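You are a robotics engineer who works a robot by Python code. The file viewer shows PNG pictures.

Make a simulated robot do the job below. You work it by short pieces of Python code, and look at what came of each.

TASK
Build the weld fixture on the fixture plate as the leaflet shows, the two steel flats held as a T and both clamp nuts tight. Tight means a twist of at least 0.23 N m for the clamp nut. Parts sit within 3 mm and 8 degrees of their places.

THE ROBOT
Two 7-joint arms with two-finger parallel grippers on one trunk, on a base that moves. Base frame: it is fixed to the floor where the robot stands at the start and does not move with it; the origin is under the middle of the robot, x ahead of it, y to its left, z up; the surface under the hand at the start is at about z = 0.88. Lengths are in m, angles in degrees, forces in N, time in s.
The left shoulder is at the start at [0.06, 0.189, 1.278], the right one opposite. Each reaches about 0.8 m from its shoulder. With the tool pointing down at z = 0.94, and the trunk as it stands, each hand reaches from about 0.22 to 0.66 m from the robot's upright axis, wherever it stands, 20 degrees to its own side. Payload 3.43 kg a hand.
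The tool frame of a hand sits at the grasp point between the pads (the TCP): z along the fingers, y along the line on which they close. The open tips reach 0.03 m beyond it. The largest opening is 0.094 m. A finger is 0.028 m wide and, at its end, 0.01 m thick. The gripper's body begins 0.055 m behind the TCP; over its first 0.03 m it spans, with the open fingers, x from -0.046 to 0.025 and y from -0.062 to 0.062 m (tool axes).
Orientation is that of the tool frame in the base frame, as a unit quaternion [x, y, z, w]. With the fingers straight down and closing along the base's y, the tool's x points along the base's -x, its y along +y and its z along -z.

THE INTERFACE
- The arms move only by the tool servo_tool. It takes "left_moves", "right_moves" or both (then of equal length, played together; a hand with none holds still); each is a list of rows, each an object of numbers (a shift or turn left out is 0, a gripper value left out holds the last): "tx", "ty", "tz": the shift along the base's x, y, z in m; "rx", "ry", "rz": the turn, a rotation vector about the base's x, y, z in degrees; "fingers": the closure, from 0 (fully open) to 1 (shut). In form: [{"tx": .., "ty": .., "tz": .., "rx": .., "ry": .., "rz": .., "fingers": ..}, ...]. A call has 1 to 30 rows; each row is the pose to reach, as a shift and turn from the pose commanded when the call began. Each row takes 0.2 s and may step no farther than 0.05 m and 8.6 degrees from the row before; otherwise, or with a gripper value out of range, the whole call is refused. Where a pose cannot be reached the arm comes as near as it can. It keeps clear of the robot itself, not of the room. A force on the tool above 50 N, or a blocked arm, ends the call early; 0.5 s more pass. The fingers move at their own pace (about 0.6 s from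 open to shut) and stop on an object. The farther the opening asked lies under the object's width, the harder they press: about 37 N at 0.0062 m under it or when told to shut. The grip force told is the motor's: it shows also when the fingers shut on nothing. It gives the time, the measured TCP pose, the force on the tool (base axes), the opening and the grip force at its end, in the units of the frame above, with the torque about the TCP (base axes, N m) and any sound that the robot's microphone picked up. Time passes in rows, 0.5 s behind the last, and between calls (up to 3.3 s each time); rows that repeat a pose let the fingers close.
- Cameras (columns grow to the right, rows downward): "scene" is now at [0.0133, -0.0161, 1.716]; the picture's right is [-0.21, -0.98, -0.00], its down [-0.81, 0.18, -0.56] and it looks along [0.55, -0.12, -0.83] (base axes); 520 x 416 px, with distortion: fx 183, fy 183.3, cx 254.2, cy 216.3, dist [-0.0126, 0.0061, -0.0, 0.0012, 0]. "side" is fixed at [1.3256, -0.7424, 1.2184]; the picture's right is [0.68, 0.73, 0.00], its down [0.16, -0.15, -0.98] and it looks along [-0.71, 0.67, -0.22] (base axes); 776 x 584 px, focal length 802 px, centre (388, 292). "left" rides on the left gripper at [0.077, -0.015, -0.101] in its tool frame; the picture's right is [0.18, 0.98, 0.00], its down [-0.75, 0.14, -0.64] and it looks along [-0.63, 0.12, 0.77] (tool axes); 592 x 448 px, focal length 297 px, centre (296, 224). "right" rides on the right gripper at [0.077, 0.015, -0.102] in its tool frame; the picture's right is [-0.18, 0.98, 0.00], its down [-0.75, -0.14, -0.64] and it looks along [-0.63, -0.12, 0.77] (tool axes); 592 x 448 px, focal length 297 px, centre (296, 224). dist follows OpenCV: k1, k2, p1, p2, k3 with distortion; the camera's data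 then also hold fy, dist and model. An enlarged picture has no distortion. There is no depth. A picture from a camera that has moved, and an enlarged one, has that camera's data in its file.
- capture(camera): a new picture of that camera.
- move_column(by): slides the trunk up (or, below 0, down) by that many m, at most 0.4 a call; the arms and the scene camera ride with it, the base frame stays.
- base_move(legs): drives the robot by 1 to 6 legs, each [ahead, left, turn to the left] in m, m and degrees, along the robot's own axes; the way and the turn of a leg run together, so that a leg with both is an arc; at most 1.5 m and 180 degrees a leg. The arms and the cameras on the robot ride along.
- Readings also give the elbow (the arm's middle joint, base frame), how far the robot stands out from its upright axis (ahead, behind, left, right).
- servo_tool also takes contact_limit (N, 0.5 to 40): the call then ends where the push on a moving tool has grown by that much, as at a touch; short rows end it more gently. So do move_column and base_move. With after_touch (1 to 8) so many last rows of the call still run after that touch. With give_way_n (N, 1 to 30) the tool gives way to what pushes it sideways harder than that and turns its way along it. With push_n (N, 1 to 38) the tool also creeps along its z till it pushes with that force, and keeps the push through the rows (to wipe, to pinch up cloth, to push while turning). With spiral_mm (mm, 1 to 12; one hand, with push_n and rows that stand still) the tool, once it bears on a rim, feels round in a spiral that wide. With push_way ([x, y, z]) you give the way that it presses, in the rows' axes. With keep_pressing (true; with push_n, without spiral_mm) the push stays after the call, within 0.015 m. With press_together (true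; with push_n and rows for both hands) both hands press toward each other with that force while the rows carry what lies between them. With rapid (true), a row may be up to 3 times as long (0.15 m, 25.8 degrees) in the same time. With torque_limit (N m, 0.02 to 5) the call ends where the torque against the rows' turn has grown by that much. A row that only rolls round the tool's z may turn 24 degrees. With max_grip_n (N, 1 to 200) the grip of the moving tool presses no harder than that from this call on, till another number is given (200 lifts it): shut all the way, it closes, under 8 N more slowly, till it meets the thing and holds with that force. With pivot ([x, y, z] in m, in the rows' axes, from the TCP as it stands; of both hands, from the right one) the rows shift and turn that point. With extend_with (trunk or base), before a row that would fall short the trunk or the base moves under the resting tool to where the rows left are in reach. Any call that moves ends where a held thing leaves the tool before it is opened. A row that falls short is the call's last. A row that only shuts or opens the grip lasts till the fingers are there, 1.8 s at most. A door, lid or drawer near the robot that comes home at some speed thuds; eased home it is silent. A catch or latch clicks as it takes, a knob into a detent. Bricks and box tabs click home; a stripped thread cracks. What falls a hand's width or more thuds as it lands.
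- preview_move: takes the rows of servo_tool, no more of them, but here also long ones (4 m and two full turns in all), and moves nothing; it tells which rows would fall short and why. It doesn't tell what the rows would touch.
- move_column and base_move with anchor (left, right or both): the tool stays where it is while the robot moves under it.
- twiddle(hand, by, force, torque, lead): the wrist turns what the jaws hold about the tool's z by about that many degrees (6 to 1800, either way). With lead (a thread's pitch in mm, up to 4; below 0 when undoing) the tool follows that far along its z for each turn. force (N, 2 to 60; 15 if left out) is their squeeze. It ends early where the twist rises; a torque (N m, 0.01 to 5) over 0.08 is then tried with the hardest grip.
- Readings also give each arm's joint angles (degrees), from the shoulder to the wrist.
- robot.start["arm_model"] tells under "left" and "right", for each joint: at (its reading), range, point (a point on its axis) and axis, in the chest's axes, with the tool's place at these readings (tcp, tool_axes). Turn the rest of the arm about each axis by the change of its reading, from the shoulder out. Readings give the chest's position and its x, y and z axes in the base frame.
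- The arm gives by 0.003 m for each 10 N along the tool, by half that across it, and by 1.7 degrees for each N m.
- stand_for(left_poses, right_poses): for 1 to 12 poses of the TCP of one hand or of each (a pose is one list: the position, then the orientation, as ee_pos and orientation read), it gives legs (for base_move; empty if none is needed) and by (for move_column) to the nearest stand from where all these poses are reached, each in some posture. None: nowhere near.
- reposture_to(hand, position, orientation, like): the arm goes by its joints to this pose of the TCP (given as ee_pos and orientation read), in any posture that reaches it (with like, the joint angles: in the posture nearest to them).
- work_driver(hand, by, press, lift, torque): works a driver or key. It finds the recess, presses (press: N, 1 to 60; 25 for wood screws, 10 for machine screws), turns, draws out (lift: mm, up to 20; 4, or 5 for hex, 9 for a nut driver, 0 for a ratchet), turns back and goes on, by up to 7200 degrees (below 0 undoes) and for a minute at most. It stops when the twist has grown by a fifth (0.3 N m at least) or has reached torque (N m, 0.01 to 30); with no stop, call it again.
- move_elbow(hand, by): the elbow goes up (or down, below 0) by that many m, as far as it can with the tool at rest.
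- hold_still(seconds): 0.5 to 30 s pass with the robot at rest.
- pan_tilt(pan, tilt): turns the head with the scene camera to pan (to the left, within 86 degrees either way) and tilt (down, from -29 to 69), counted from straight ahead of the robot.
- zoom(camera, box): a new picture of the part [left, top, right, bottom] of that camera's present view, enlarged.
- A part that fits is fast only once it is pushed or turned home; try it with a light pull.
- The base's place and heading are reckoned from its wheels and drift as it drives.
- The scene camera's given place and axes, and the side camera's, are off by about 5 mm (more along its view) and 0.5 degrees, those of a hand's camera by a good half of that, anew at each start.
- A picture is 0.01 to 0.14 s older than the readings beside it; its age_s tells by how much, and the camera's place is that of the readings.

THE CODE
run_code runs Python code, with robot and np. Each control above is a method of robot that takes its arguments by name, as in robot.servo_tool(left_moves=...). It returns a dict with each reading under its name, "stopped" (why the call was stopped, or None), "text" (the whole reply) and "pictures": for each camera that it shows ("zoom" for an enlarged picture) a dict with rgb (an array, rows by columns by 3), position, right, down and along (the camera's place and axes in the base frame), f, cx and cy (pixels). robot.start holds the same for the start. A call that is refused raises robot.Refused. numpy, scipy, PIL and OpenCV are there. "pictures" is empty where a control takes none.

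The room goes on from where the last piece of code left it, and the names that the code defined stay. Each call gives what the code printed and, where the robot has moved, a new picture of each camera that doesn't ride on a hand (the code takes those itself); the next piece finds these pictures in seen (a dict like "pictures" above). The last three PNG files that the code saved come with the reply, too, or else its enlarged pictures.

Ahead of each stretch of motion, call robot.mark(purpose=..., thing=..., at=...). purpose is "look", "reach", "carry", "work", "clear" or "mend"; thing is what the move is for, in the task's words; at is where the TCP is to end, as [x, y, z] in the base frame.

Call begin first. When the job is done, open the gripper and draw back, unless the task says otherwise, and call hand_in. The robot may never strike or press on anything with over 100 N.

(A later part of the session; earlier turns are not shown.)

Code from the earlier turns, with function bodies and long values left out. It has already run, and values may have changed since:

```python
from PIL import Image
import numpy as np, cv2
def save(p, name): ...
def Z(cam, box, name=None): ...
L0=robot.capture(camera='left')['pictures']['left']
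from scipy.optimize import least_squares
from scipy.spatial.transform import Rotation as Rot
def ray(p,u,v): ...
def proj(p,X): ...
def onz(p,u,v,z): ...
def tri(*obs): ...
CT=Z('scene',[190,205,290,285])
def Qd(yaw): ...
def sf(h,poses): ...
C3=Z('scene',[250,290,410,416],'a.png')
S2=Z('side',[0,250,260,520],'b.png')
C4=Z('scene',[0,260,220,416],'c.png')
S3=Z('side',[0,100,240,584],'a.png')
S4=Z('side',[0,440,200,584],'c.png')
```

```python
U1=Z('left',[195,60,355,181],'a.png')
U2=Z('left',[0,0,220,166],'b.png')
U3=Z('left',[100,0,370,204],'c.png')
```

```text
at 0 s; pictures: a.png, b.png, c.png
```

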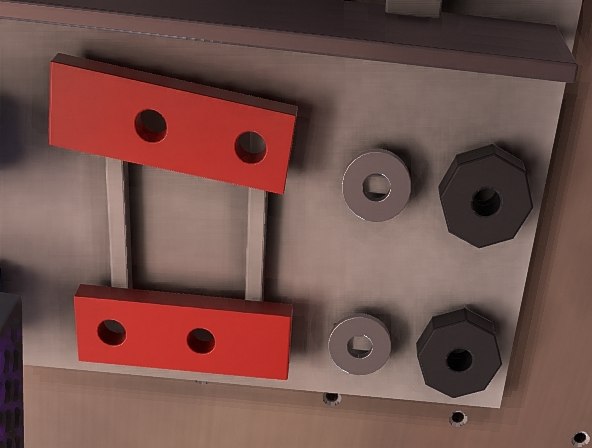

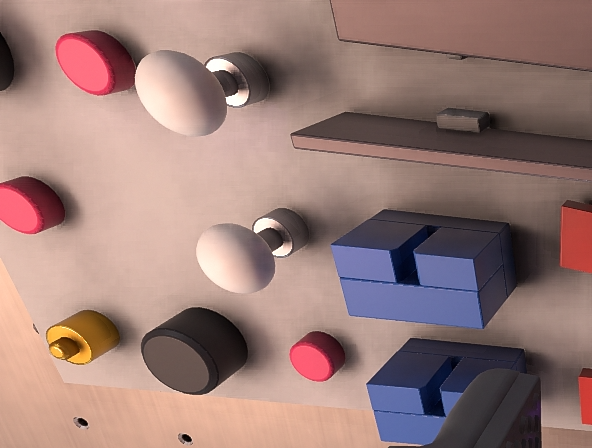

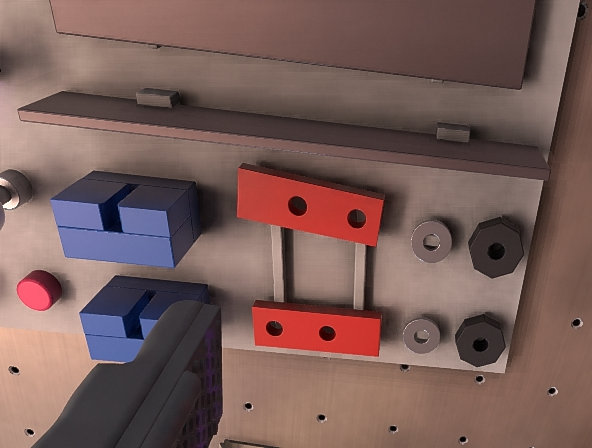

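```python
V1=Z('right',[270,10,500,184],'a.png')
V2=Z('right',[400,0,592,145],'b.png')
F1=Z('side',[300,50,460,185],'c.png')
```

```text
at 0 s; pictures: a.png, b.png, c.png
```

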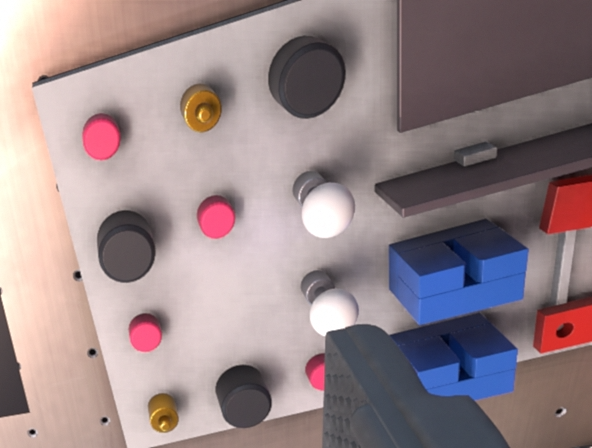

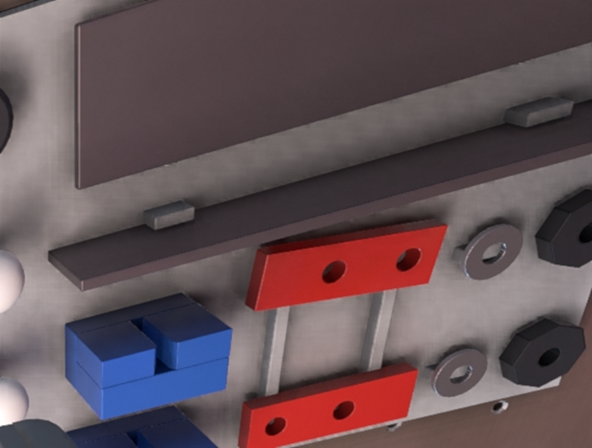

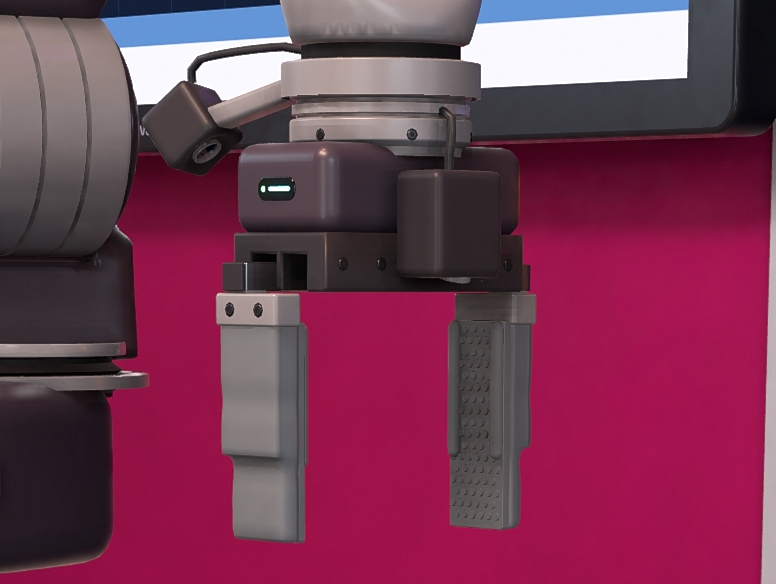

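```python
robot.mark(purpose='look', thing='the way to the fixture plate', at=robot.start['left_ee_pos'])
r=robot.pan_tilt(pan=-86, tilt=52)
print(r['text'])
```

```text
time: 1.9
left_ee_pos: [0.4002, 0.1047, 1.1569]
left_orientation: [0.0, 1.0, 0.0, -0.001]
left_contact_force: [0.0, -0.2, 0.7]
left_moment: [0.0, 0.01, -0.01]
left_gripper_width: 0.0939
left_finger_force: 0.0
left_joint angles: [-13.9, 14.2, 17.2, 109.1, 0.0, 39.5, 13.9]
left_elbow: [0.2049, 0.1539, 1.5469]
right_ee_pos: [0.348, -0.2253, 1.2268]
right_orientation: [0.0, 1.0, 0.0, -0.002]
right_contact_force: [0.9, 0.4, 0.6]
right_moment: [-0.01, 0.02, -0.01]
right_gripper_width: 0.0937
right_finger_force: 0.0
right_joint angles: [7.0, -2.7, 15.6, 117.8, 0.1, 49.3, -7.1]
right_elbow: [0.12, -0.1971, 1.5834]
trunk travel left (down, up): [-0.85, 0.14]
robot x, y, heading: [0.0004, -0.0027, 0.1]
stands out: [0.451, 0.23, 0.268, 0.287]
chest position: [0.0023, -0.0017, 1.2778]
chest axes: [[1.0, 0.0, -0.0011], [0.0, 1.0, 0.0003], [0.0011, -0.0003, 1.0]]
head pan, tilt: [-85.9, 52.0]
at 2 s; pictures: scene, side
```

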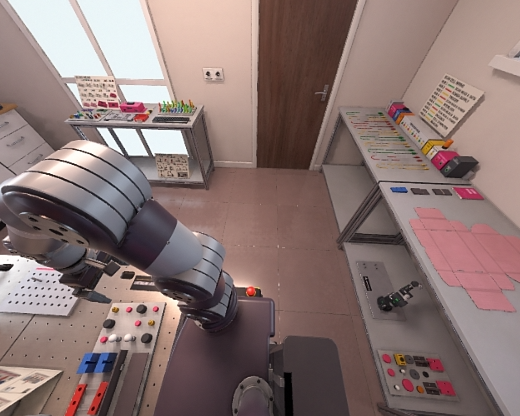

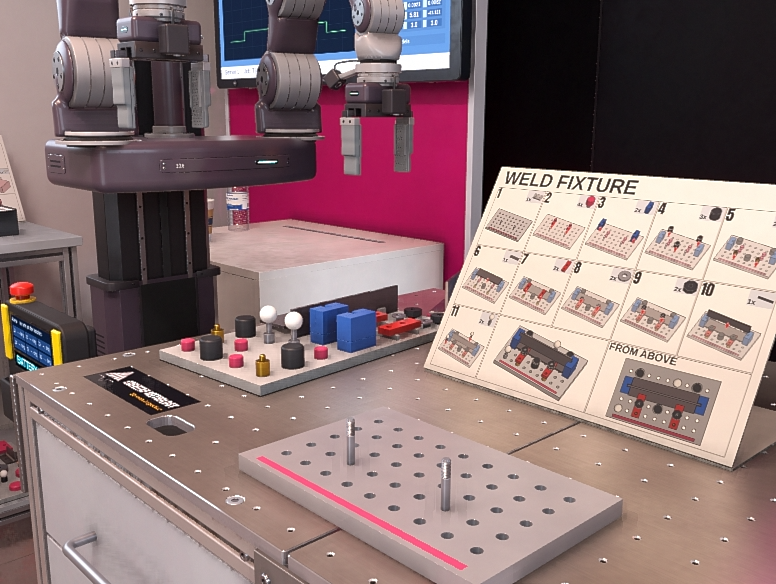

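```python
C6=Z('scene',[220,180,520,416],'a.png')
C7=Z('scene',[220,270,400,416],'b.png')
C8=Z('scene',[60,290,200,416],'c.png')
sc=seen['scene']
for uv in [(337,246),(321,170),(390,412),(360,320)]:
    print(uv,onz(sc,*uv,0))
for uv in [(378,183),(338,107),(490,410)]:
    print(uv,onz(sc,*uv,0.9),onz(sc,*uv,0.85))
print(onz(sc,251,291,0.94))
```

```text
(337, 246) [-0.8628 -1.0849  0.    ]
(321, 170) [-0.8887 -2.3622  0.    ]
(390, 412) [-0.9553  0.1271  0.    ]
(360, 320) [-0.9101 -0.3973  0.    ]
(378, 183) [-0.8086 -1.0568  0.9   ] [-0.8546 -1.1164  0.85  ]
(338, 107) [-0.7957 -2.2578  0.9   ] [-0.841  -2.3905  0.85  ]
(490, 410) [-0.7966 -0.0066  0.9   ] [-0.8419 -0.0022  0.85  ]
[-0.0246 -0.298   0.94  ]
at 2 s; pictures: a.png, b.png, c.png
```

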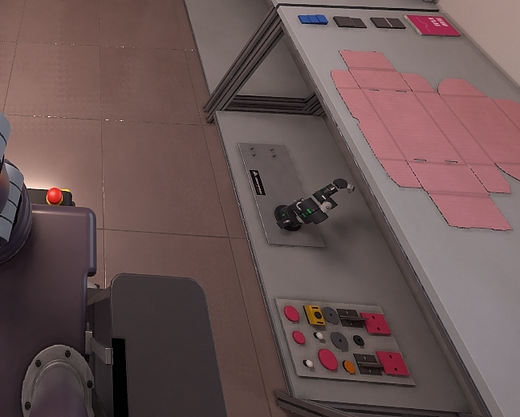

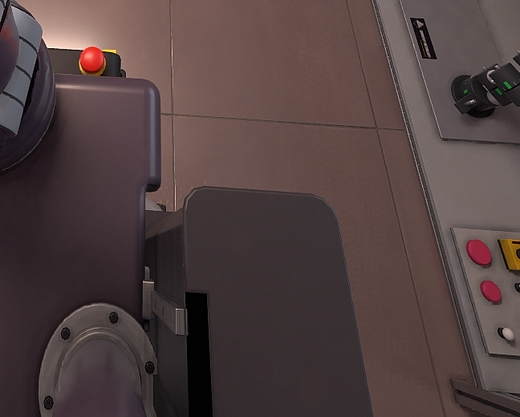

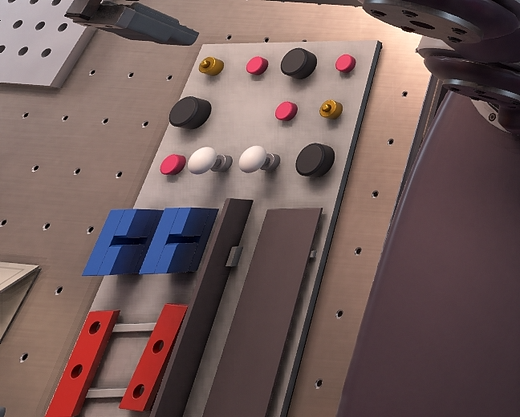

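```python
C9=Z('scene',[260,325,300,357],'a.png')
print('column top',[onz(C7,*uv,1.22) for uv in [(186,190),(335,200)]])
print('bit',[onz(C7,160,205,z) for z in (0.1,0.3,0.6,0.9)])
AM=robot.start['arm_model']['left']
def fk(q):
    R=np.eye(3);t=np.zeros(3)
    for i in range(7):
        a=np.array(AM['axis'][i]);a/=np.linalg.norm(a);p=np.array(AM['point'][i])
        Ri=Rot.from_rotvec(a*np.radians(q[i]-AM['at'][i])).as_matrix()
        t=t+R@(p-Ri@p);R=R@Ri
    return R@np.array(AM['tcp'])+t, R@np.array(AM['tool_axes']).T
lo=np.array(AM['range'])[:,0];hi=np.array(AM['range'])[:,1]
def ik(P,Rm,chest,q0=None):
    Pl=np.array(P)-chest
    if q0 is None:
        j1=np.degrees(np.arctan2(Pl[1]-0.189,Pl[0]-0.059)); yaw=np.degrees(np.arctan2(-Rm[1,0],-Rm[0,0]))
        q0=np.array([j1,50,20,60,0,40,(yaw-j1+180)%360-180])
    q0=np.clip(q0,lo+.1,hi-.1)
    def f(q):
        p,R=fk(q); return np.r_[(p-Pl)*1000,Rot.from_matrix(R@Rm.T).as_rotvec()*300]
    s=least_squares(f,q0,bounds=(lo,hi)); return s.x,np.linalg.norm(s.fun)
def Rd(yaw,tilt=0):
    # tilt>0: fingers lean away from the camera side (outward)
    return (Rot.from_euler('z',yaw,degrees=True)*Rot.from_euler('y',-tilt,degrees=True)*Rot.from_quat([0,1,0,0])).as_matrix()
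print(Rd(90,15)[:,2])
for ys in (-0.675,-0.655):
  for dz in (0,-0.05,-0.1,-0.15):
    ch=np.array([0.452,ys,1.278+dz]); out=[]
    for P,yaw,tl in [((0.97,-0.237,0.95),90,0),((0.97,-0.237,1.0),90,0),((0.502,0.064,0.93),90,0),((0.435,0.057,0.93),90,0),((0.435,0.057,0.98),90,0),((0.40,0.05,0.95),90,0),((0.40,0.05,1.0),90,0),((0.438,0.148,0.93),90,15),((0.438,0.148,0.97),90,15),((0.438,0.145,0.93),90,20),((0.438,0.145,0.97),90,20),((0.733,-0.315,0.93),90,0),((0.516,-0.194,0.93),90,0),((0.65,-0.26,1.02),90,0)]:
        q,e=ik(P,Rd(yaw,tl),ch); out.append(round(e,1))
    print(ys,dz,out)
```

```text
column top [array([-0.1183, -0.1229,  1.22  ]), array([-0.2371, -0.1247,  1.22  ])]
bit [array([-0.1971, -0.1868,  0.1   ]), array([-0.1793, -0.1733,  0.3   ]), array([-0.1526, -0.1531,  0.6   ]), array([-0.1259, -0.1329,  0.9   ])]
[ 0.      0.2588 -0.9659]
-0.675 0 [np.float64(0.0), np.float64(0.0), np.float64(0.0), np.float64(0.0), np.float64(0.0), np.float64(0.0), np.float64(0.0), np.float64(8.9), np.float64(1.6), np.float64(0.0), np.float64(0.0), np.float64(0.0), np.float64(0.0), np.float64(0.0)]
-0.675 -0.05 [np.float64(0.0), np.float64(0.0), np.float64(0.0), np.float64(0.0), np.float64(0.0), np.float64(0.0), np.float64(0.8), np.float64(0.5), np.float64(0.0), np.float64(0.0), np.float64(0.0), np.float64(0.0), np.float64(0.0), np.float64(0.0)]
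-0.675 -0.1 [np.float64(0.0), np.float64(0.0), np.float64(0.1), np.float64(0.0), np.float64(7.8), np.float64(0.8), np.float64(12.3), np.float64(0.0), np.float64(1.4), np.float64(0.0), np.float64(0.0), np.float64(0.0), np.float64(0.0), np.float64(0.0)]
-0.675 -0.15 [np.float64(0.0), np.float64(15.1), np.float64(8.8), np.float64(7.8), np.float64(21.3), np.float64(12.3), np.float64(27.1), np.float64(2.6), np.float64(8.9), np.float64(0.0), np.float64(0.0), np.float64(0.0), np.float64(0.0), np.float64(0.0)]
-0.655 0 [np.float64(0.0), np.float64(0.0), np.float64(0.0), np.float64(0.0), np.float64(0.0), np.float64(0.0), np.float64(0.0), np.float64(0.0), np.float64(0.0), np.float64(0.0), np.float64(0.0), np.float64(0.0), np.float64(0.0), np.float64(0.0)]
-0.655 -0.05 [np.float64(0.0), np.float64(0.0), np.float64(0.0), np.float64(0.0), np.float64(0.0), np.float64(0.0), np.float64(0.0), np.float64(0.0), np.float64(0.2), np.float64(0.0), np.float64(0.0), np.float64(0.0), np.float64(0.0), np.float64(0.0)]
-0.655 -0.1 [np.float64(0.0), np.float64(0.0), np.float64(0.0), np.float64(0.0), np.float64(0.0), np.float64(0.0), np.float64(1.9), np.float64(0.1), np.float64(0.0), np.float64(0.0), np.float64(0.0), np.float64(0.0), np.float64(0.0), np.float64(0.0)]
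-0.655 -0.15 [np.float64(0.0), np.float64(10.7), np.float64(0.0), np.float64(0.0), np.float64(11.3), np.float64(1.9), np.float64(17.5), np.float64(0.0), np.float64(0.0), np.float64(0.0), np.float64(0.0), np.float64(0.0), np.float64(0.0), np.float64(0.0)]
at 2 s; pictures: a.png
```

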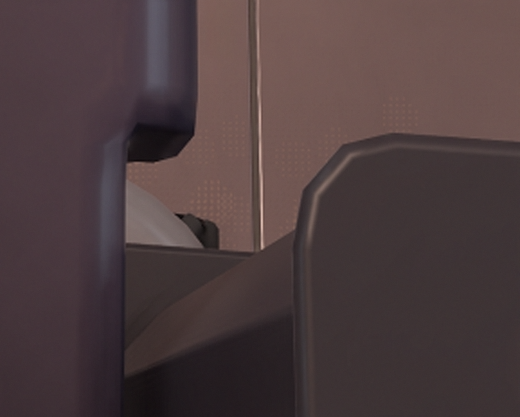

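```python
robot.mark(purpose='reach', thing='the parts tray and the fixture plate', at=[0.85,-0.60,1.157])
r=robot.base_move(legs=[[-0.32,-0.05,0],[0.0,-0.66,0],[0.77,0.0,0]])
print(r['text'])
r=robot.pan_tilt(pan=62, tilt=56)
print(r['robot x, y, heading'],r['head pan, tilt'])
```

```text
time: 11.4
left_ee_pos: [0.819, -0.5955, 1.1573]
left_orientation: [-0.006, 1.0, 0.0, 0.001]
left_contact_force: [-0.2, 0.2, -0.4]
left_moment: [-0.02, 0.0, -0.04]
left_gripper_width: 0.0939
left_finger_force: 0.1
left_joint angles: [-13.9, 14.1, 17.2, 109.3, 0.0, 39.4, 13.9]
left_elbow: [0.6235, -0.5498, 1.5491]
right_ee_pos: [0.7697, -0.926, 1.228]
right_orientation: [-0.007, 1.0, 0.001, 0.0]
right_contact_force: [-0.4, -0.7, 0.1]
right_moment: [0.04, 0.0, 0.0]
right_gripper_width: 0.0937
right_finger_force: 0.1
right_joint angles: [7.0, -2.9, 15.6, 118.0, 0.1, 49.3, -7.1]
right_elbow: [0.5435, -0.8992, 1.5842]
trunk travel left (down, up): [-0.85, 0.14]
robot x, y, heading: [0.4222, -0.7052, 0.9]
stands out: [0.449, 0.254, 0.268, 0.286]
chest position: [0.4209, -0.7045, 1.2765]
chest axes: [[0.9999, 0.0131, -0.0001], [-0.0131, 0.9999, 0.0003], [0.0001, -0.0003, 1.0]]
head pan, tilt: [-85.9, 52.0]
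[0.422, -0.7052, 0.9] [62.0, 56.0]
at 14 s; pictures: scene, side
```

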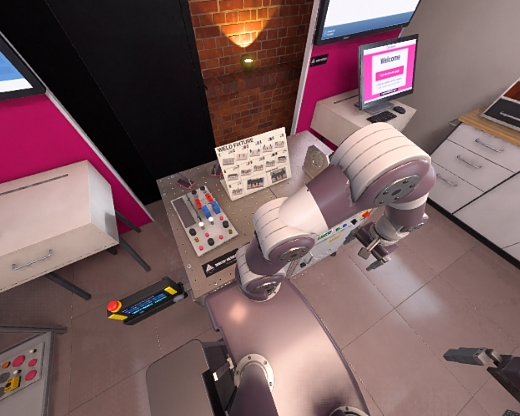

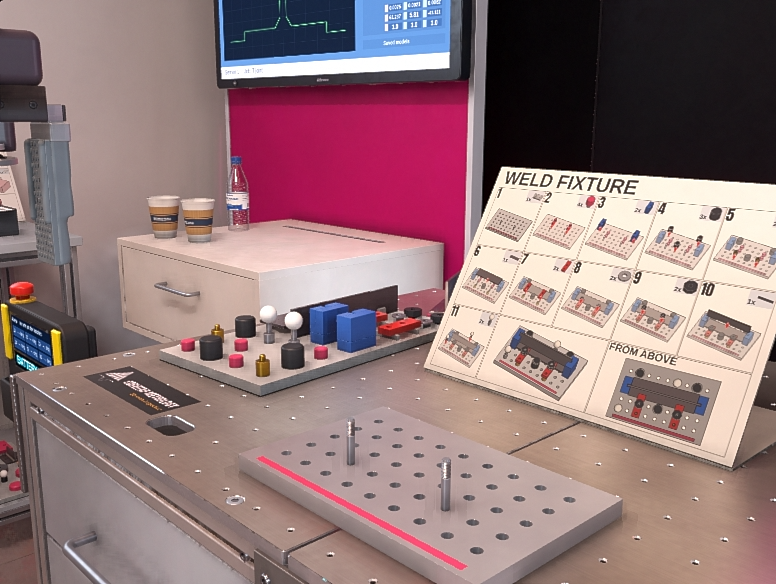

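```python
D1=Z('scene',[160,165,270,285],'a.png')
L1=robot.capture(camera='left')['pictures']['left']; save(L1,'b.png')
D2=Z('scene',[170,190,400,330],'c.png')
```

```text
at 14 s; pictures: a.png, b.png, c.png
```

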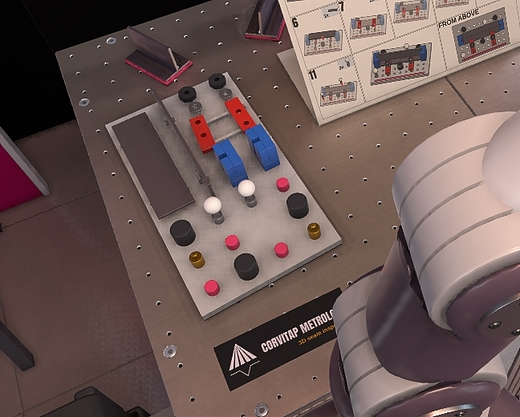

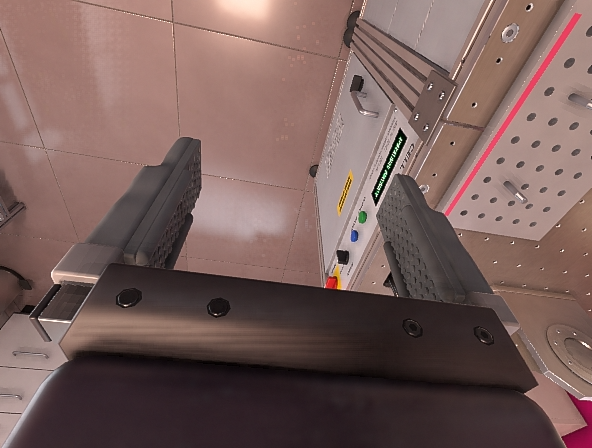

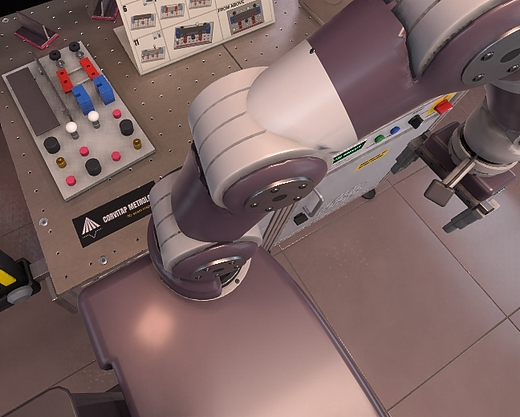

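```python
print('ball1',onz(D1,213,205,0.94),'ball2',onz(D1,246.5,188,0.94),'corner',onz(D1,204,315,0.897))
print('CT ball1',onz(CT,335,173,0.94),onz(CT,318,125,0.94),onz(CT,492,235,0.897))
print('table corner',onz(D2,57,297,0.88))
print('edge hand cam',onz(L1,493,2,0.88),onz(L1,410,175,0.88))
print('stripe',onz(L1,577,15,0.897),onz(L1,446,215,0.897))
def ony(p,u,v,y):
    d=ray(p,u,v); return p['position']+d*(y-p['position'][1])/d[1]
def onx(p,u,v,x):
    d=ray(p,u,v); return p['position']+d*(x-p['position'][0])/d[0]
a=ony(S4,370,395,-0.395); print('handle root',a,'bend',onx(S4,245,445,a[0]))
sf('left',[[0.5,0.05,0.93]+Qd(90),[0.97,-0.237,0.95]+Qd(90)])
sf('left',[[0.5,0.09,0.93]+Qd(90)])
sf('left',[[0.5,0.07,0.93]+Qd(90)])
E1=Z('left',[330,0,490,121],'a.png')
E2=Z('scene',[170,270,260,350],'b.png')
```

```text
ball1 [ 0.379 -0.096  0.94 ] ball2 [ 0.4317 -0.0904  0.94  ] corner [ 0.3122 -0.2293  0.897 ]
CT ball1 [ 0.4029 -0.1013  0.94  ] [ 0.4556 -0.0964  0.94  ] [ 0.331  -0.2344  0.897 ]
table corner [ 0.2362 -0.4013  0.88  ]
edge hand cam [ 0.7239 -0.408   0.88  ] [ 0.9292 -0.4024  0.88  ]
stripe [ 0.7175 -0.3284  0.897 ] [ 0.9758 -0.3262  0.897 ]
handle root [ 0.4316 -0.395   0.7168] bend [ 0.4316 -0.4344  0.7151]
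left legs: [[0.075, 0.075, 0.0]] ; by: -0.1
left legs: [[0.0, 0.075, 0.0]] ; by: -0.1
left legs: [[0.0, 0.075, 0.0]] ; by: -0.1
at 14 s; pictures: scene, side, a.png, b.png
```

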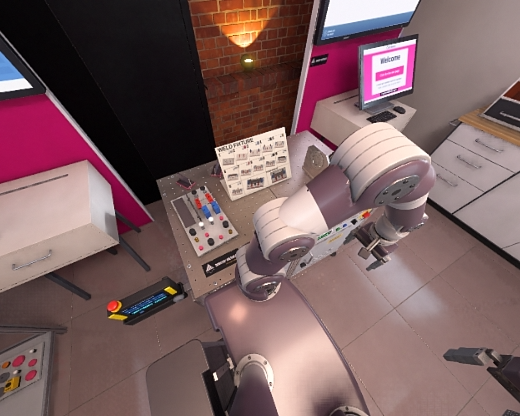

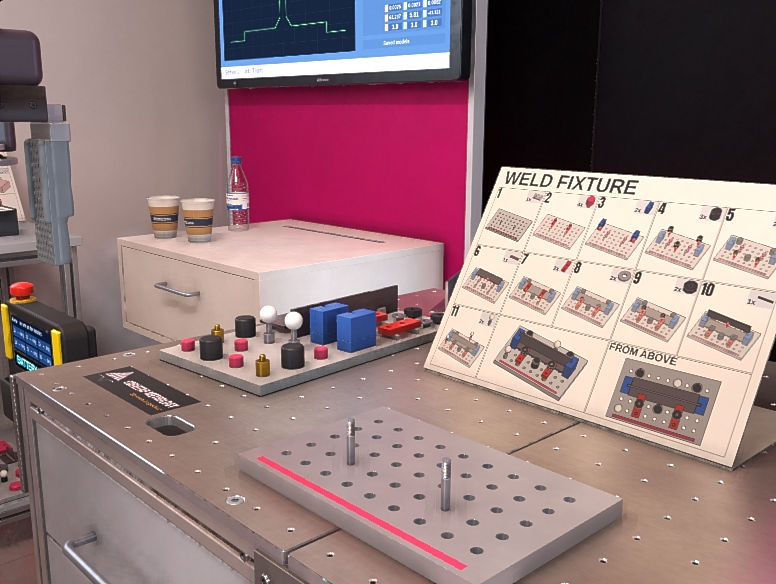

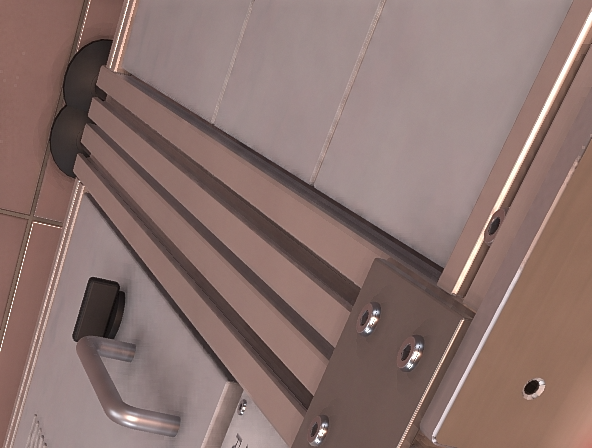

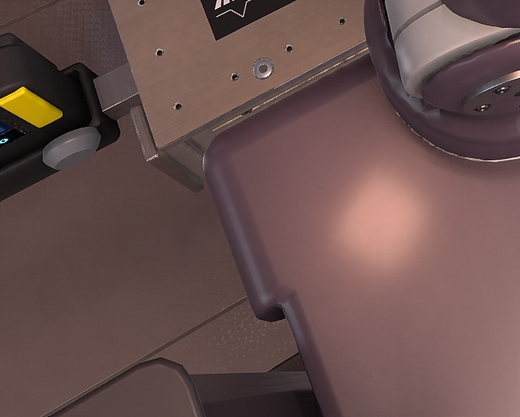

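```python
LAST={}
def upd(r):
    global LAST
    LAST=r; return r
def pos(): return np.array(LAST['left_ee_pos'])
def rot(): return Rot.from_quat(LAST['left_orientation'])
def yawof(R):
    M=R.as_matrix() if isinstance(R,Rot) else R
    return np.degrees(np.arctan2(-M[0,1],M[1,1]))
def brief(r=None):
    r=r or LAST; M=Rot.from_quat(r['left_orientation']).as_matrix()
    print('t',r['time'],'pos',r['left_ee_pos'],'yaw %.2f'%yawof(M),'z',M[:,2],'F',r['left_contact_force'],'M',r['left_moment'],'w',r['left_gripper_width'],'gf',r['left_finger_force'],'stop',r['stopped'])
    known=('time','left_','right_','trunk','robot x','stands','chest','head','stopped')
    for ln in r['text'].split('\n'):
        if not ln.startswith(known): print('   >',ln)
WMAX=0.094
def fing(w): return float(np.clip(1-w/WMAX,0,1))
def plan(way,v=0.04,w=8.0,blend=0.03,acc=3.0):
    """way: list of (pos, Rmatrix or None, opening or None); smooth rows from the measured pose"""
    P=[pos()];R=[rot()];G=[LAST['left_gripper_width']];hasg=any(x[2] is not None for x in way)
    for p,Rm,g in way:
        P.append(np.array(p,float));R.append(R[-1] if Rm is None else Rot.from_matrix(Rm));G.append(G[-1] if g is None else g)
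    # dense samples, parameter = rows needed
    ps=[P[0]];rs=[R[0]];gs=[G[0]];h=0.02
    for i in range(1,len(P)):
        rv=(R[i]*R[i-1].inv()).as_rotvec()
        L=max(np.linalg.norm(P[i]-P[i-1])/v,np.degrees(np.linalg.norm(rv))/w,h)
        n=int(np.ceil(L/h))
        for k in range(1,n+1):
            s=k/n;ps.append(P[i-1]+s*(P[i]-P[i-1]));rs.append(Rot.from_rotvec(rv*s)*R[i-1]);gs.append(G[i-1]+s*(G[i]-G[i-1]))
    ps=np.array(ps);N=len(ps)-1;S=N*h
    m=int(blend/v/h)
    if m>0 and len(way)>1:
        q=ps.copy()
        for i in range(N+1):
            k=min(m,i,N-i); q[i]=ps[i-k:i+k+1].mean(0)
        ps=q
    ta=min(acc,np.sqrt(S*acc)); T=S+ta if S>=acc else 2*ta
    n=max(1,int(np.ceil(T))); rows=[]
    vm=S/(T-ta)
    for k in range(1,n+1):
        t=T*k/n
        s=0.5*vm*t*t/ta if t<ta else (S-0.5*vm*(T-t)**2/ta if t>T-ta else vm*(t-ta/2))
        f=np.clip(s/h,0,N);i=min(int(f),N-1);a=f-i
        p=ps[i]*(1-a)+ps[i+1]*a; Rr=Rot.from_rotvec((rs[i+1]*rs[i].inv()).as_rotvec()*a)*rs[i]
        d=p-P[0];rv=np.degrees((Rr*R[0].inv()).as_rotvec())
        row=dict(tx=d[0],ty=d[1],tz=d[2],rx=rv[0],ry=rv[1],rz=rv[2])
        if hasg: row['fingers']=fing(gs[i]*(1-a)+gs[i+1]*a)
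        rows.append({k_:float(x) for k_,x in row.items()})
    return rows
def go(way,v=0.04,w=8.0,blend=0.03,acc=3.0,show=True,**kw):
    rows=plan(way,v,w,blend,acc)
    assert len(rows)<=30,len(rows)
    r=upd(robot.servo_tool(left_moves=rows,**kw))
    if show: brief(r)
    return r
VIEWS=[]
def snap(name=None):
    p=robot.capture(camera='left')['pictures']['left']; p['tcp']=pos(); p['R']=rot().as_matrix(); p['w']=LAST['left_gripper_width']
    if name: save(p,name)
    return p
def ZL(box,name=None):
    p=robot.zoom(camera='left',box=[int(round(b)) for b in box])['pictures']['zoom']; p['tcp']=pos(); p['R']=rot().as_matrix(); p['w']=LAST['left_gripper_width']
    if name: save(p,name)
    return p
robot.mark(purpose='reach', thing='the parts tray and the fixture plate', at=[0.82,-0.555,1.157])
upd(robot.base_move(legs=[[0.0,0.04,0]])); print(LAST['text'])
```

```text
time: 15.5
left_ee_pos: [0.8186, -0.5516, 1.1562]
left_orientation: [-0.009, 1.0, -0.001, -0.001]
left_contact_force: [0.3, 0.1, 0.3]
left_moment: [-0.05, -0.01, -0.01]
left_gripper_width: 0.0939
left_finger_force: 0.2
left_joint angles: [-13.8, 14.2, 17.2, 109.1, 0.0, 39.5, 13.8]
left_elbow: [0.6252, -0.5089, 1.5514]
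right_ee_pos: [0.7705, -0.8806, 1.2279]
right_orientation: [-0.007, 1.0, -0.001, -0.001]
right_contact_force: [0.0, 0.0, 0.5]
right_moment: [-0.06, 0.03, 0.01]
right_gripper_width: 0.0937
right_finger_force: 0.1
right_joint angles: [6.9, -2.8, 15.6, 117.9, 0.0, 49.3, -7.0]
right_elbow: [0.5415, -0.8603, 1.5839]
trunk travel left (down, up): [-0.85, 0.14]
robot x, y, heading: [0.4176, -0.6616, 1.0]
stands out: [0.451, 0.254, 0.271, 0.283]
chest position: [0.4217, -0.6642, 1.2773]
chest axes: [[0.9999, 0.0154, -0.001], [-0.0154, 0.9999, -0.002], [0.001, 0.0021, 1.0]]
head pan, tilt: [62.0, 56.0]
at 16 s; pictures: scene, side
```

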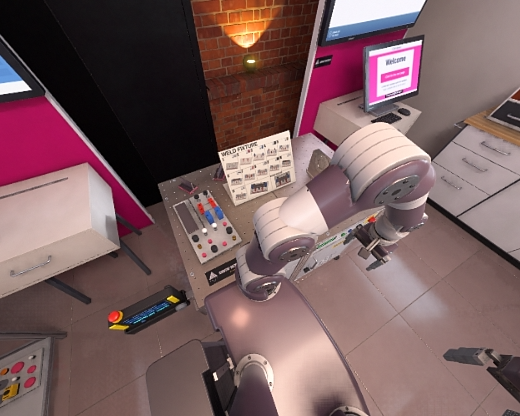

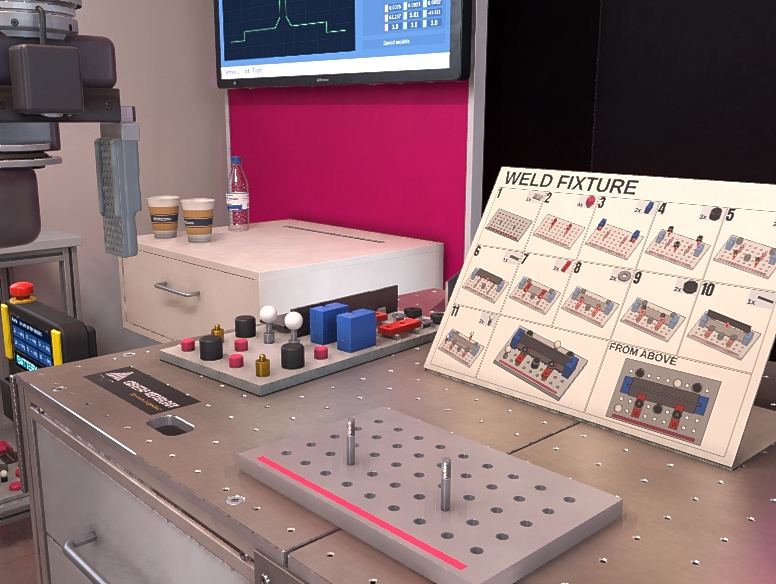

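```python
robot.mark(purpose='reach', thing='pink rest button', at=[0.80,-0.31,1.06])
go([([0.80,-0.31,1.06],Rd(70),None)])
print(LAST['left_joint angles'])
P1=snap('a.png')
```

```text
t 18.9 pos [0.8005, -0.3123, 1.0626] yaw 69.96 z [ 0.0005  0.0028 -1.    ] F [0.3, 0.5, 0.1] M [0.0, 0.01, 0.0] w 0.0939 gf 0.0 stop None
   > left joints allow a turn about the tool's z of: [210.0, -130.0]
[26.0, 25.6, 24.3, 104.6, -0.1, 25.4, 43.1]
at 19 s; pictures: scene, side, a.png
```

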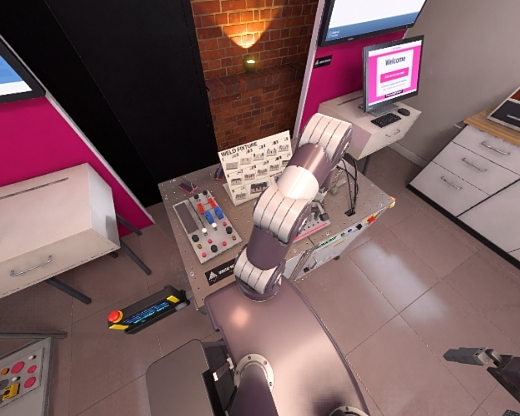

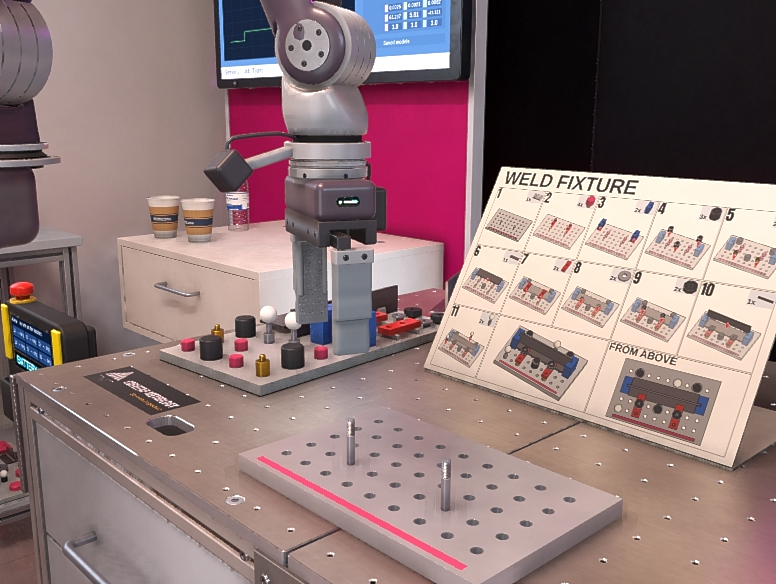

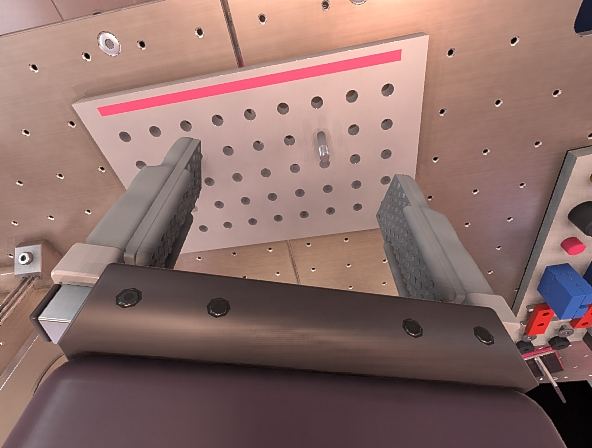

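```python
from scipy import ndimage as ndi
def mount(p):
    return p['R'].T@(p['position']-p['tcp']), np.array([p['R'].T@p[k] for k in ('right','down','along')])
print(mount(P1))
def sample(p,X,img=None):
    uv=proj(p,X); g=p['rgb'] if img is None else img
    # picture coordinates count from the corner of the first pixel
    co=[uv[...,1]-0.5,uv[...,0]-0.5]
    if g.ndim==2: return ndi.map_coordinates(g.astype(float),co,order=1,cval=np.nan)
    return np.stack([ndi.map_coordinates(g[...,c].astype(float),co,order=1,cval=np.nan) for c in range(3)],-1)
def ortho(p,c,half,z,res=0.0002,name=None):
    hx,hy=(half,half) if np.isscalar(half) else half
    xs=np.arange(c[0]-hx,c[0]+hx,res);ys=np.arange(c[1]+hy,c[1]-hy,-res)
    X=np.stack(list(np.meshgrid(xs,ys))+[np.full((len(ys),len(xs)),z)],-1)
    im=np.nan_to_num(sample(p,X)).clip(0,255).astype(np.uint8)
    if name: Image.fromarray(im).save(name)
    return im
def circfit(pts,r=None,it=6,tol=0.00012):
    keep=np.ones(len(pts),bool); c=pts.mean(0); rr=np.linalg.norm(pts-c,axis=1).mean()
    for _ in range(it):
        if r is None:
            s=least_squares(lambda x:(np.linalg.norm(pts[keep]-x[:2],axis=1)-x[2])*1000,np.r_[c,rr],loss='soft_l1',f_scale=0.1);c=s.x[:2];rr=s.x[2]
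        else:
            s=least_squares(lambda x:(np.linalg.norm(pts[keep]-x,axis=1)-r)*1000,c,loss='soft_l1',f_scale=0.1);c=s.x;rr=r
        e=np.abs(np.linalg.norm(pts-c,axis=1)-rr); keep=e<max(tol,2.5*np.median(e))
    return c,rr,np.sqrt(np.mean(e[keep]**2)),np.mean(e<2*tol)
def edgecircle(p,c,z,r0,dr,feat=None,sign=1,ang=(0,360),n=72,r=None,it=2,tol=0.00012):
    """fit a level circle near c; sign=+1: feature grows outward, 0: any change of colour"""
    c=np.array(c[:2],float)
    for _ in range(it):
        th=np.radians(np.linspace(ang[0],ang[1],n,endpoint=False)); rs=np.linspace(r0-dr,r0+dr,81)
        X=np.stack([c[0]+np.outer(np.cos(th),rs),c[1]+np.outer(np.sin(th),rs),np.full((n,81),z)],-1)
        V=sample(p,X)
        if np.isnan(V).any(): return None
        sg=max(1,0.00012/(rs[1]-rs[0]))
        if sign==0: g=np.linalg.norm(ndi.gaussian_filter1d(V,sg,axis=1,order=1,mode='nearest'),axis=-1)
        else:
            F=V.mean(-1) if feat is None else feat(V)
            g=sign*ndi.gaussian_filter1d(F,sg,axis=1,order=1,mode='nearest')
        k=g.argmax(1); pts=X[np.arange(n),k,:2]
        c,rr,rms,frac=circfit(pts,r,tol=tol)
    return c,rr,rms,frac
PL=np.array([0.7135,-0.312,0.897,0.0])   # hole (0,0): x,y,z, yaw
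def hole(i,j,PLx=None):
    q=PL if PLx is None else PLx; a=np.radians(q[3]); u=np.array([np.cos(a),np.sin(a),0]); w=np.array([-np.sin(a),np.cos(a),0])
    return q[:3]+0.03*(i*u+j*w)
for uv in [(388,89),(124,136),(357,207)]: print(onz(P1,*uv,0.897))
P1z=[ZL([250,60,410,181],'a.png'),ZL([100,85,260,206]),ZL([195,140,395,291],'b.png')]
ortho(P1,[0.835,-0.25],(0.17,0.11),0.897,0.0004,'c.png');
```

```text
(array([ 0.0757, -0.0143, -0.1002]), array([[ 0.1829,  0.9832, -0.0008],
       [-0.755 ,  0.1398, -0.6406],
       [-0.6298,  0.1177,  0.7678]]))
[ 0.7233 -0.3027  0.897 ]
[ 0.9653 -0.3012  0.897 ]
[ 0.7535 -0.1818  0.897 ]
at 19 s; pictures: a.png, b.png, c.png
```

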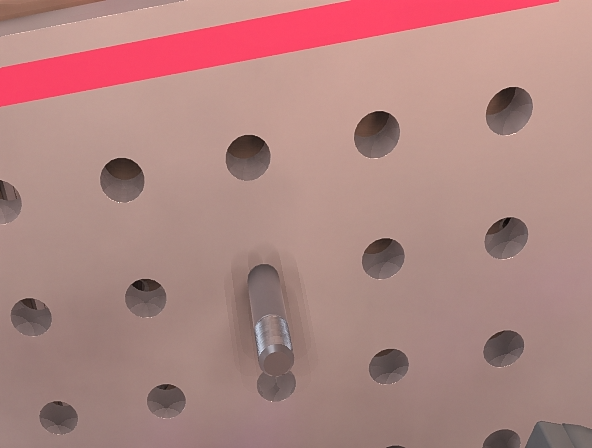

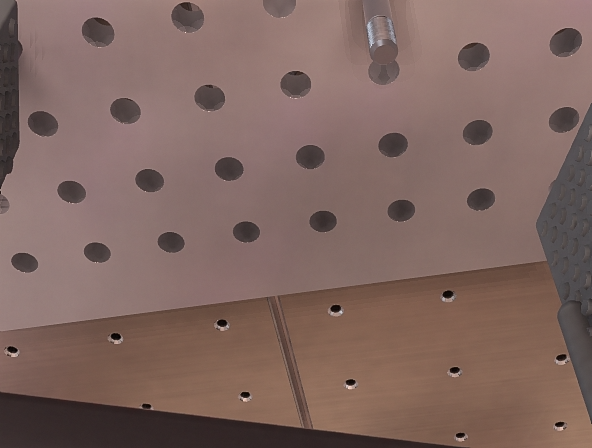

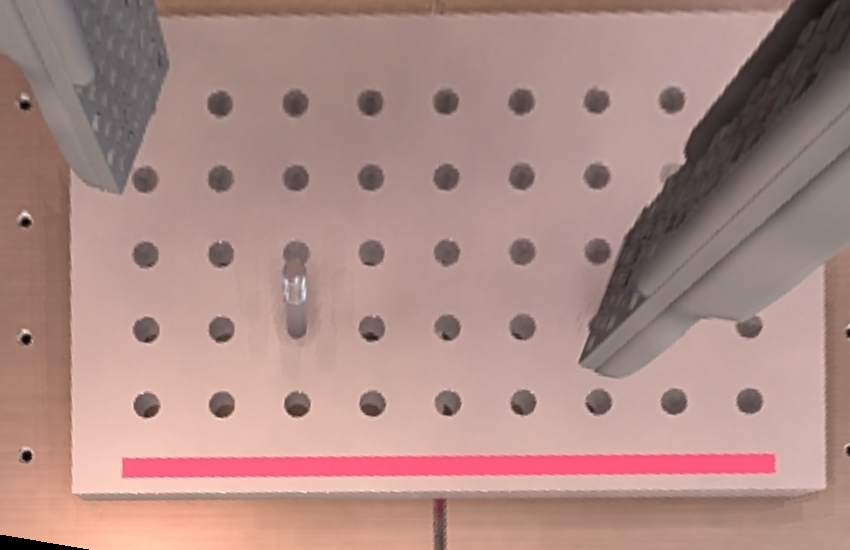

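```python
r=robot.capture(camera='left'); print(r['text']); print(r.keys())
print(r['pictures']['left']['position'],P1['position'],P1z[0]['position'])
PL=np.array([0.7235,-0.3027,0.897,0.35])
def findholes(p,skip=(),PLx=None,dr=0.002):
    out={}
    H,W=p['rgb'].shape[:2]
    for i in range(9):
        for j in range(5):
            if (i,j) in skip or (i,j) in ((2,1),(6,1)): continue
            h=hole(i,j,PLx)
            if (h-p['position'])@p['along']<0.03: continue
            o=edgecircle(p,h,h[2],0.005,dr,tol=0.00015)
            if o is None: continue
            c,rr,rms,frac=o
            if frac>0.85 and 0.0044<rr<0.0056 and np.linalg.norm(c-h[:2])<0.003:
                out[(i,j)]=(proj(p,[c[0],c[1],h[2]]),rr,rms)
    return out
def fitplate(obs,PL0=None,tilt=False):
    def f(x):
        return np.concatenate([(proj(p,hole(*k,x))-v[0])/p['f']*1000 for p,d in obs for k,v in d.items()])
    s=least_squares(f,PL if PL0 is None else PL0,loss='soft_l1',f_scale=0.5,x_scale=[1e-3,1e-3,1e-3,.1]); return s.x,np.sqrt(np.mean(s.fun**2))
O1=[(p,findholes(p)) for p in P1z]
print([len(d) for p,d in O1], np.mean([v[1] for p,d in O1 for v in d.values()]))
print(fitplate(O1))
```

```text
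taken
dict_keys(['stopped', 'text', 'taken', 'pictures'])
[ 0.7879 -0.3886  1.1626] [ 0.7879 -0.3886  1.1626] [ 0.7879 -0.3886  1.1626]
[12, 8, 21] 0.005246689777981945
(array([ 0.7238, -0.3023,  0.898 ,  0.4006]), np.float64(0.11683294782960739))
at 19 s; pictures: none, as the robot has not moved
```

```python
PL=fitplate(O1)[0]
for n,uv,z in [('p1',(302,97),.909),('p2',(414,115),.909),('p3',(384,175),.909),('p4',(454,210),.909)]: print(n,onz(CT,*uv,z))
robot.mark(purpose='reach', thing='pink rest button', at=[0.45,-0.195,0.93])
go([([0.62,-0.225,1.04],Rd(82),0.07),([0.45,-0.195,1.0],Rd(90),0.04)],blend=0.06)
print(LAST['left_joint angles'])
P2=snap('a.png'); print(mount(P2))
```

```text
p1 [ 0.5083 -0.0905  0.909 ]
p2 [ 0.4643 -0.1945  0.909 ]
p3 [ 0.4065 -0.1497  0.909 ]
p4 [ 0.3576 -0.2043  0.909 ]
t 22.9 pos [0.4499, -0.1935, 0.9982] yaw 89.84 z [ 0.0014 -0.0042 -1.    ] F [0.7, 0.1, 0.8] M [-0.02, 0.01, -0.01] w 0.0401 gf 0.0 stop None
   > left joints allow a turn about the tool's z of: [330.0, -340.0]
[94.8, 25.2, 35.5, 113.7, 1.1, 5.9, -6.8]
(array([ 0.076, -0.015, -0.1  ]), array([[ 0.1862,  0.9825,  0.0008],
       [-0.7525,  0.1431, -0.6429],
       [-0.6318,  0.1192,  0.7659]]))
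at 23 s; pictures: scene, side, a.png
```

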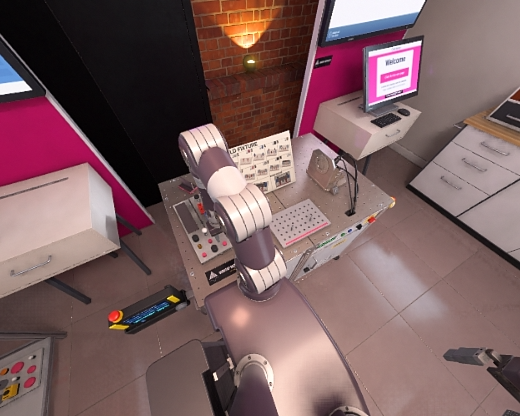

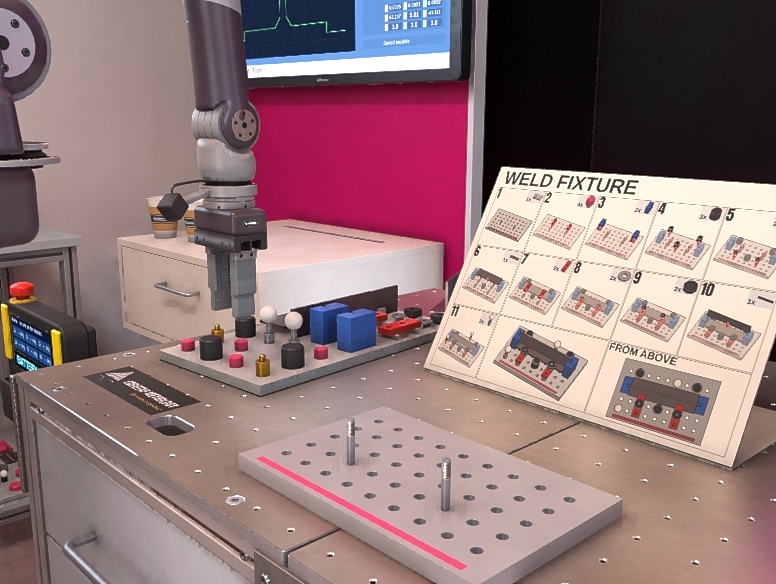

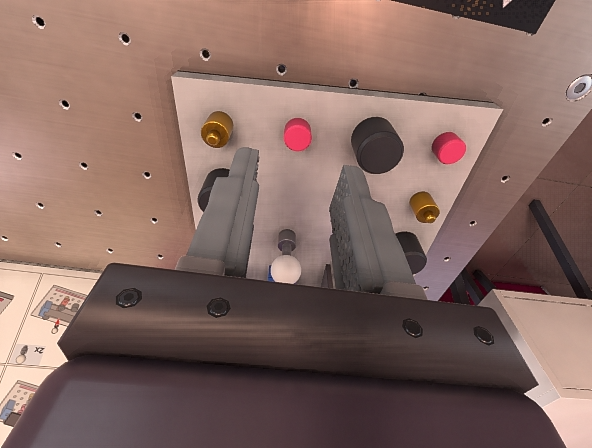

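```python
Q1=ZL([225,100,375,214],'a.png')
Q2=Z('side',[170,270,310,375],'b.png')
def draw(p,Xs,name,col=(0,255,0),lines=()):
    im=p['rgb'].copy()
    for X in Xs:
        u,v=proj(p,X); cv2.drawMarker(im,(int(round(u-0.5)),int(round(v-0.5))),col,cv2.MARKER_CROSS,9,1)
    for a,b in lines:
        A=proj(p,a)-0.5;B=proj(p,b)-0.5; cv2.line(im,tuple(int(round(x*16)) for x in A),tuple(int(round(x*16)) for x in B),col,1,cv2.LINE_AA,4)
    Image.fromarray(im).save(name)
def tool2w(p,x): return p['tcp']+p['R']@np.array(x)
w=Q1['w']
Xs=[tool2w(Q1,[sx*0.014,sy*(w/2+t),0.03]) for sx in(1,-1) for sy in (1,-1) for t in (0,0.01)]
draw(Q1,Xs,'c.png')
```

```text
at 23 s; pictures: a.png, b.png, c.png
```

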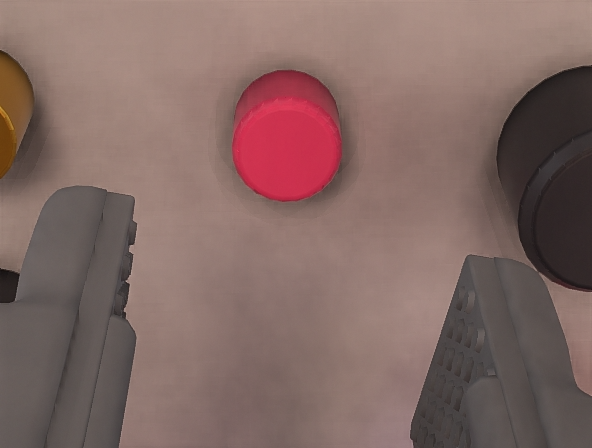

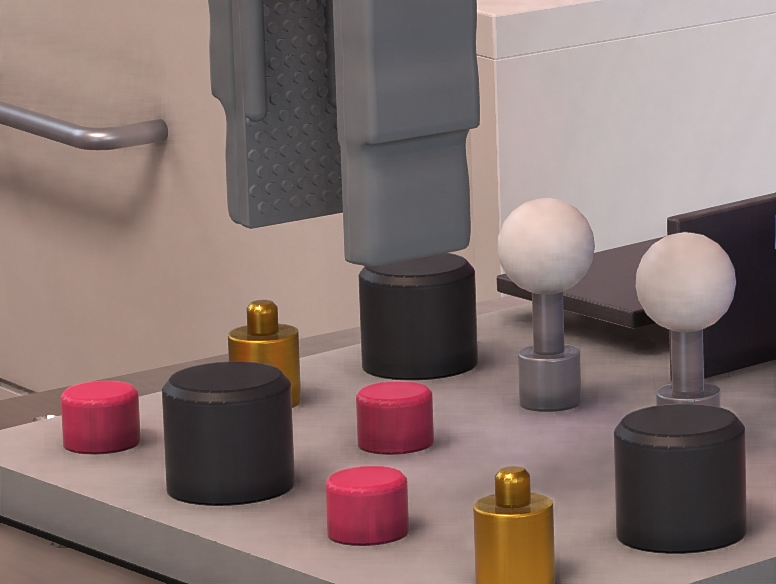

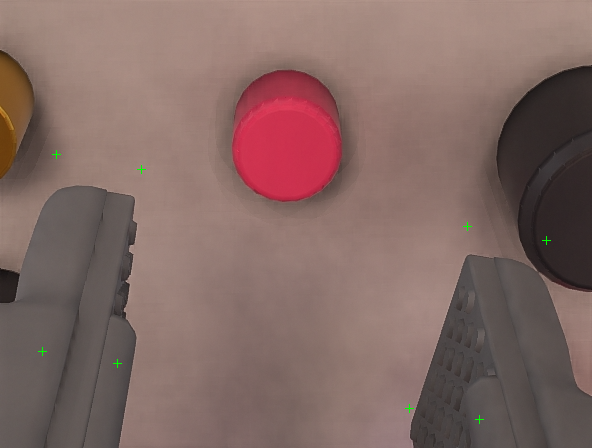

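```python
def crop(p,u,v,h=30,s=6):
    im=Image.fromarray(p['rgb']).crop((u-h,v-h,u+h,v+h)).resize((2*h*s,2*h*s),Image.BICUBIC)
    a=np.array(im).astype(float); a=(a-a.min())/(a.max()-a.min())*255
    a=a.astype(np.uint8); 
    for k in range(0,2*h+1,10):
        cv2.line(a,(k*s,0),(k*s,6),(255,255,0),1); cv2.line(a,(0,k*s),(6,k*s),(255,255,0),1)
    cv2.drawMarker(a,(h*s,h*s),(0,255,0),cv2.MARKER_CROSS,8,1)
    return a
ims=[crop(Q1,134,197),crop(Q1,467,254),crop(Q1,411,437),crop(P1z[1],373,207),crop(P1z[0],540,421),crop(P1z[2],537,225)]
Image.fromarray(np.vstack([np.hstack(ims[:3]),np.hstack(ims[3:])])).save('a.png')
for p in (P1,P2): print(mount(p))
for p,rr in ((L0,robot.start),):
    R_=Rot.from_quat(rr['left_orientation']).as_matrix(); print(R_.T@(p['position']-rr['left_ee_pos']),np.array([R_.T@p[k] for k in ('right','down','along')]))
```

```text
(array([ 0.0757, -0.0143, -0.1002]), array([[ 0.1829,  0.9832, -0.0008],
       [-0.755 ,  0.1398, -0.6406],
       [-0.6298,  0.1177,  0.7678]]))
(array([ 0.076, -0.015, -0.1  ]), array([[ 0.1862,  0.9825,  0.0008],
       [-0.7525,  0.1431, -0.6429],
       [-0.6318,  0.1192,  0.7659]]))
[ 0.0761 -0.0134 -0.0998] [[ 0.1841  0.9829  0.0006]
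 [-0.7522  0.1413 -0.6437]
 [-0.6328  0.1181  0.7653]]
at 23 s; pictures: a.png
```

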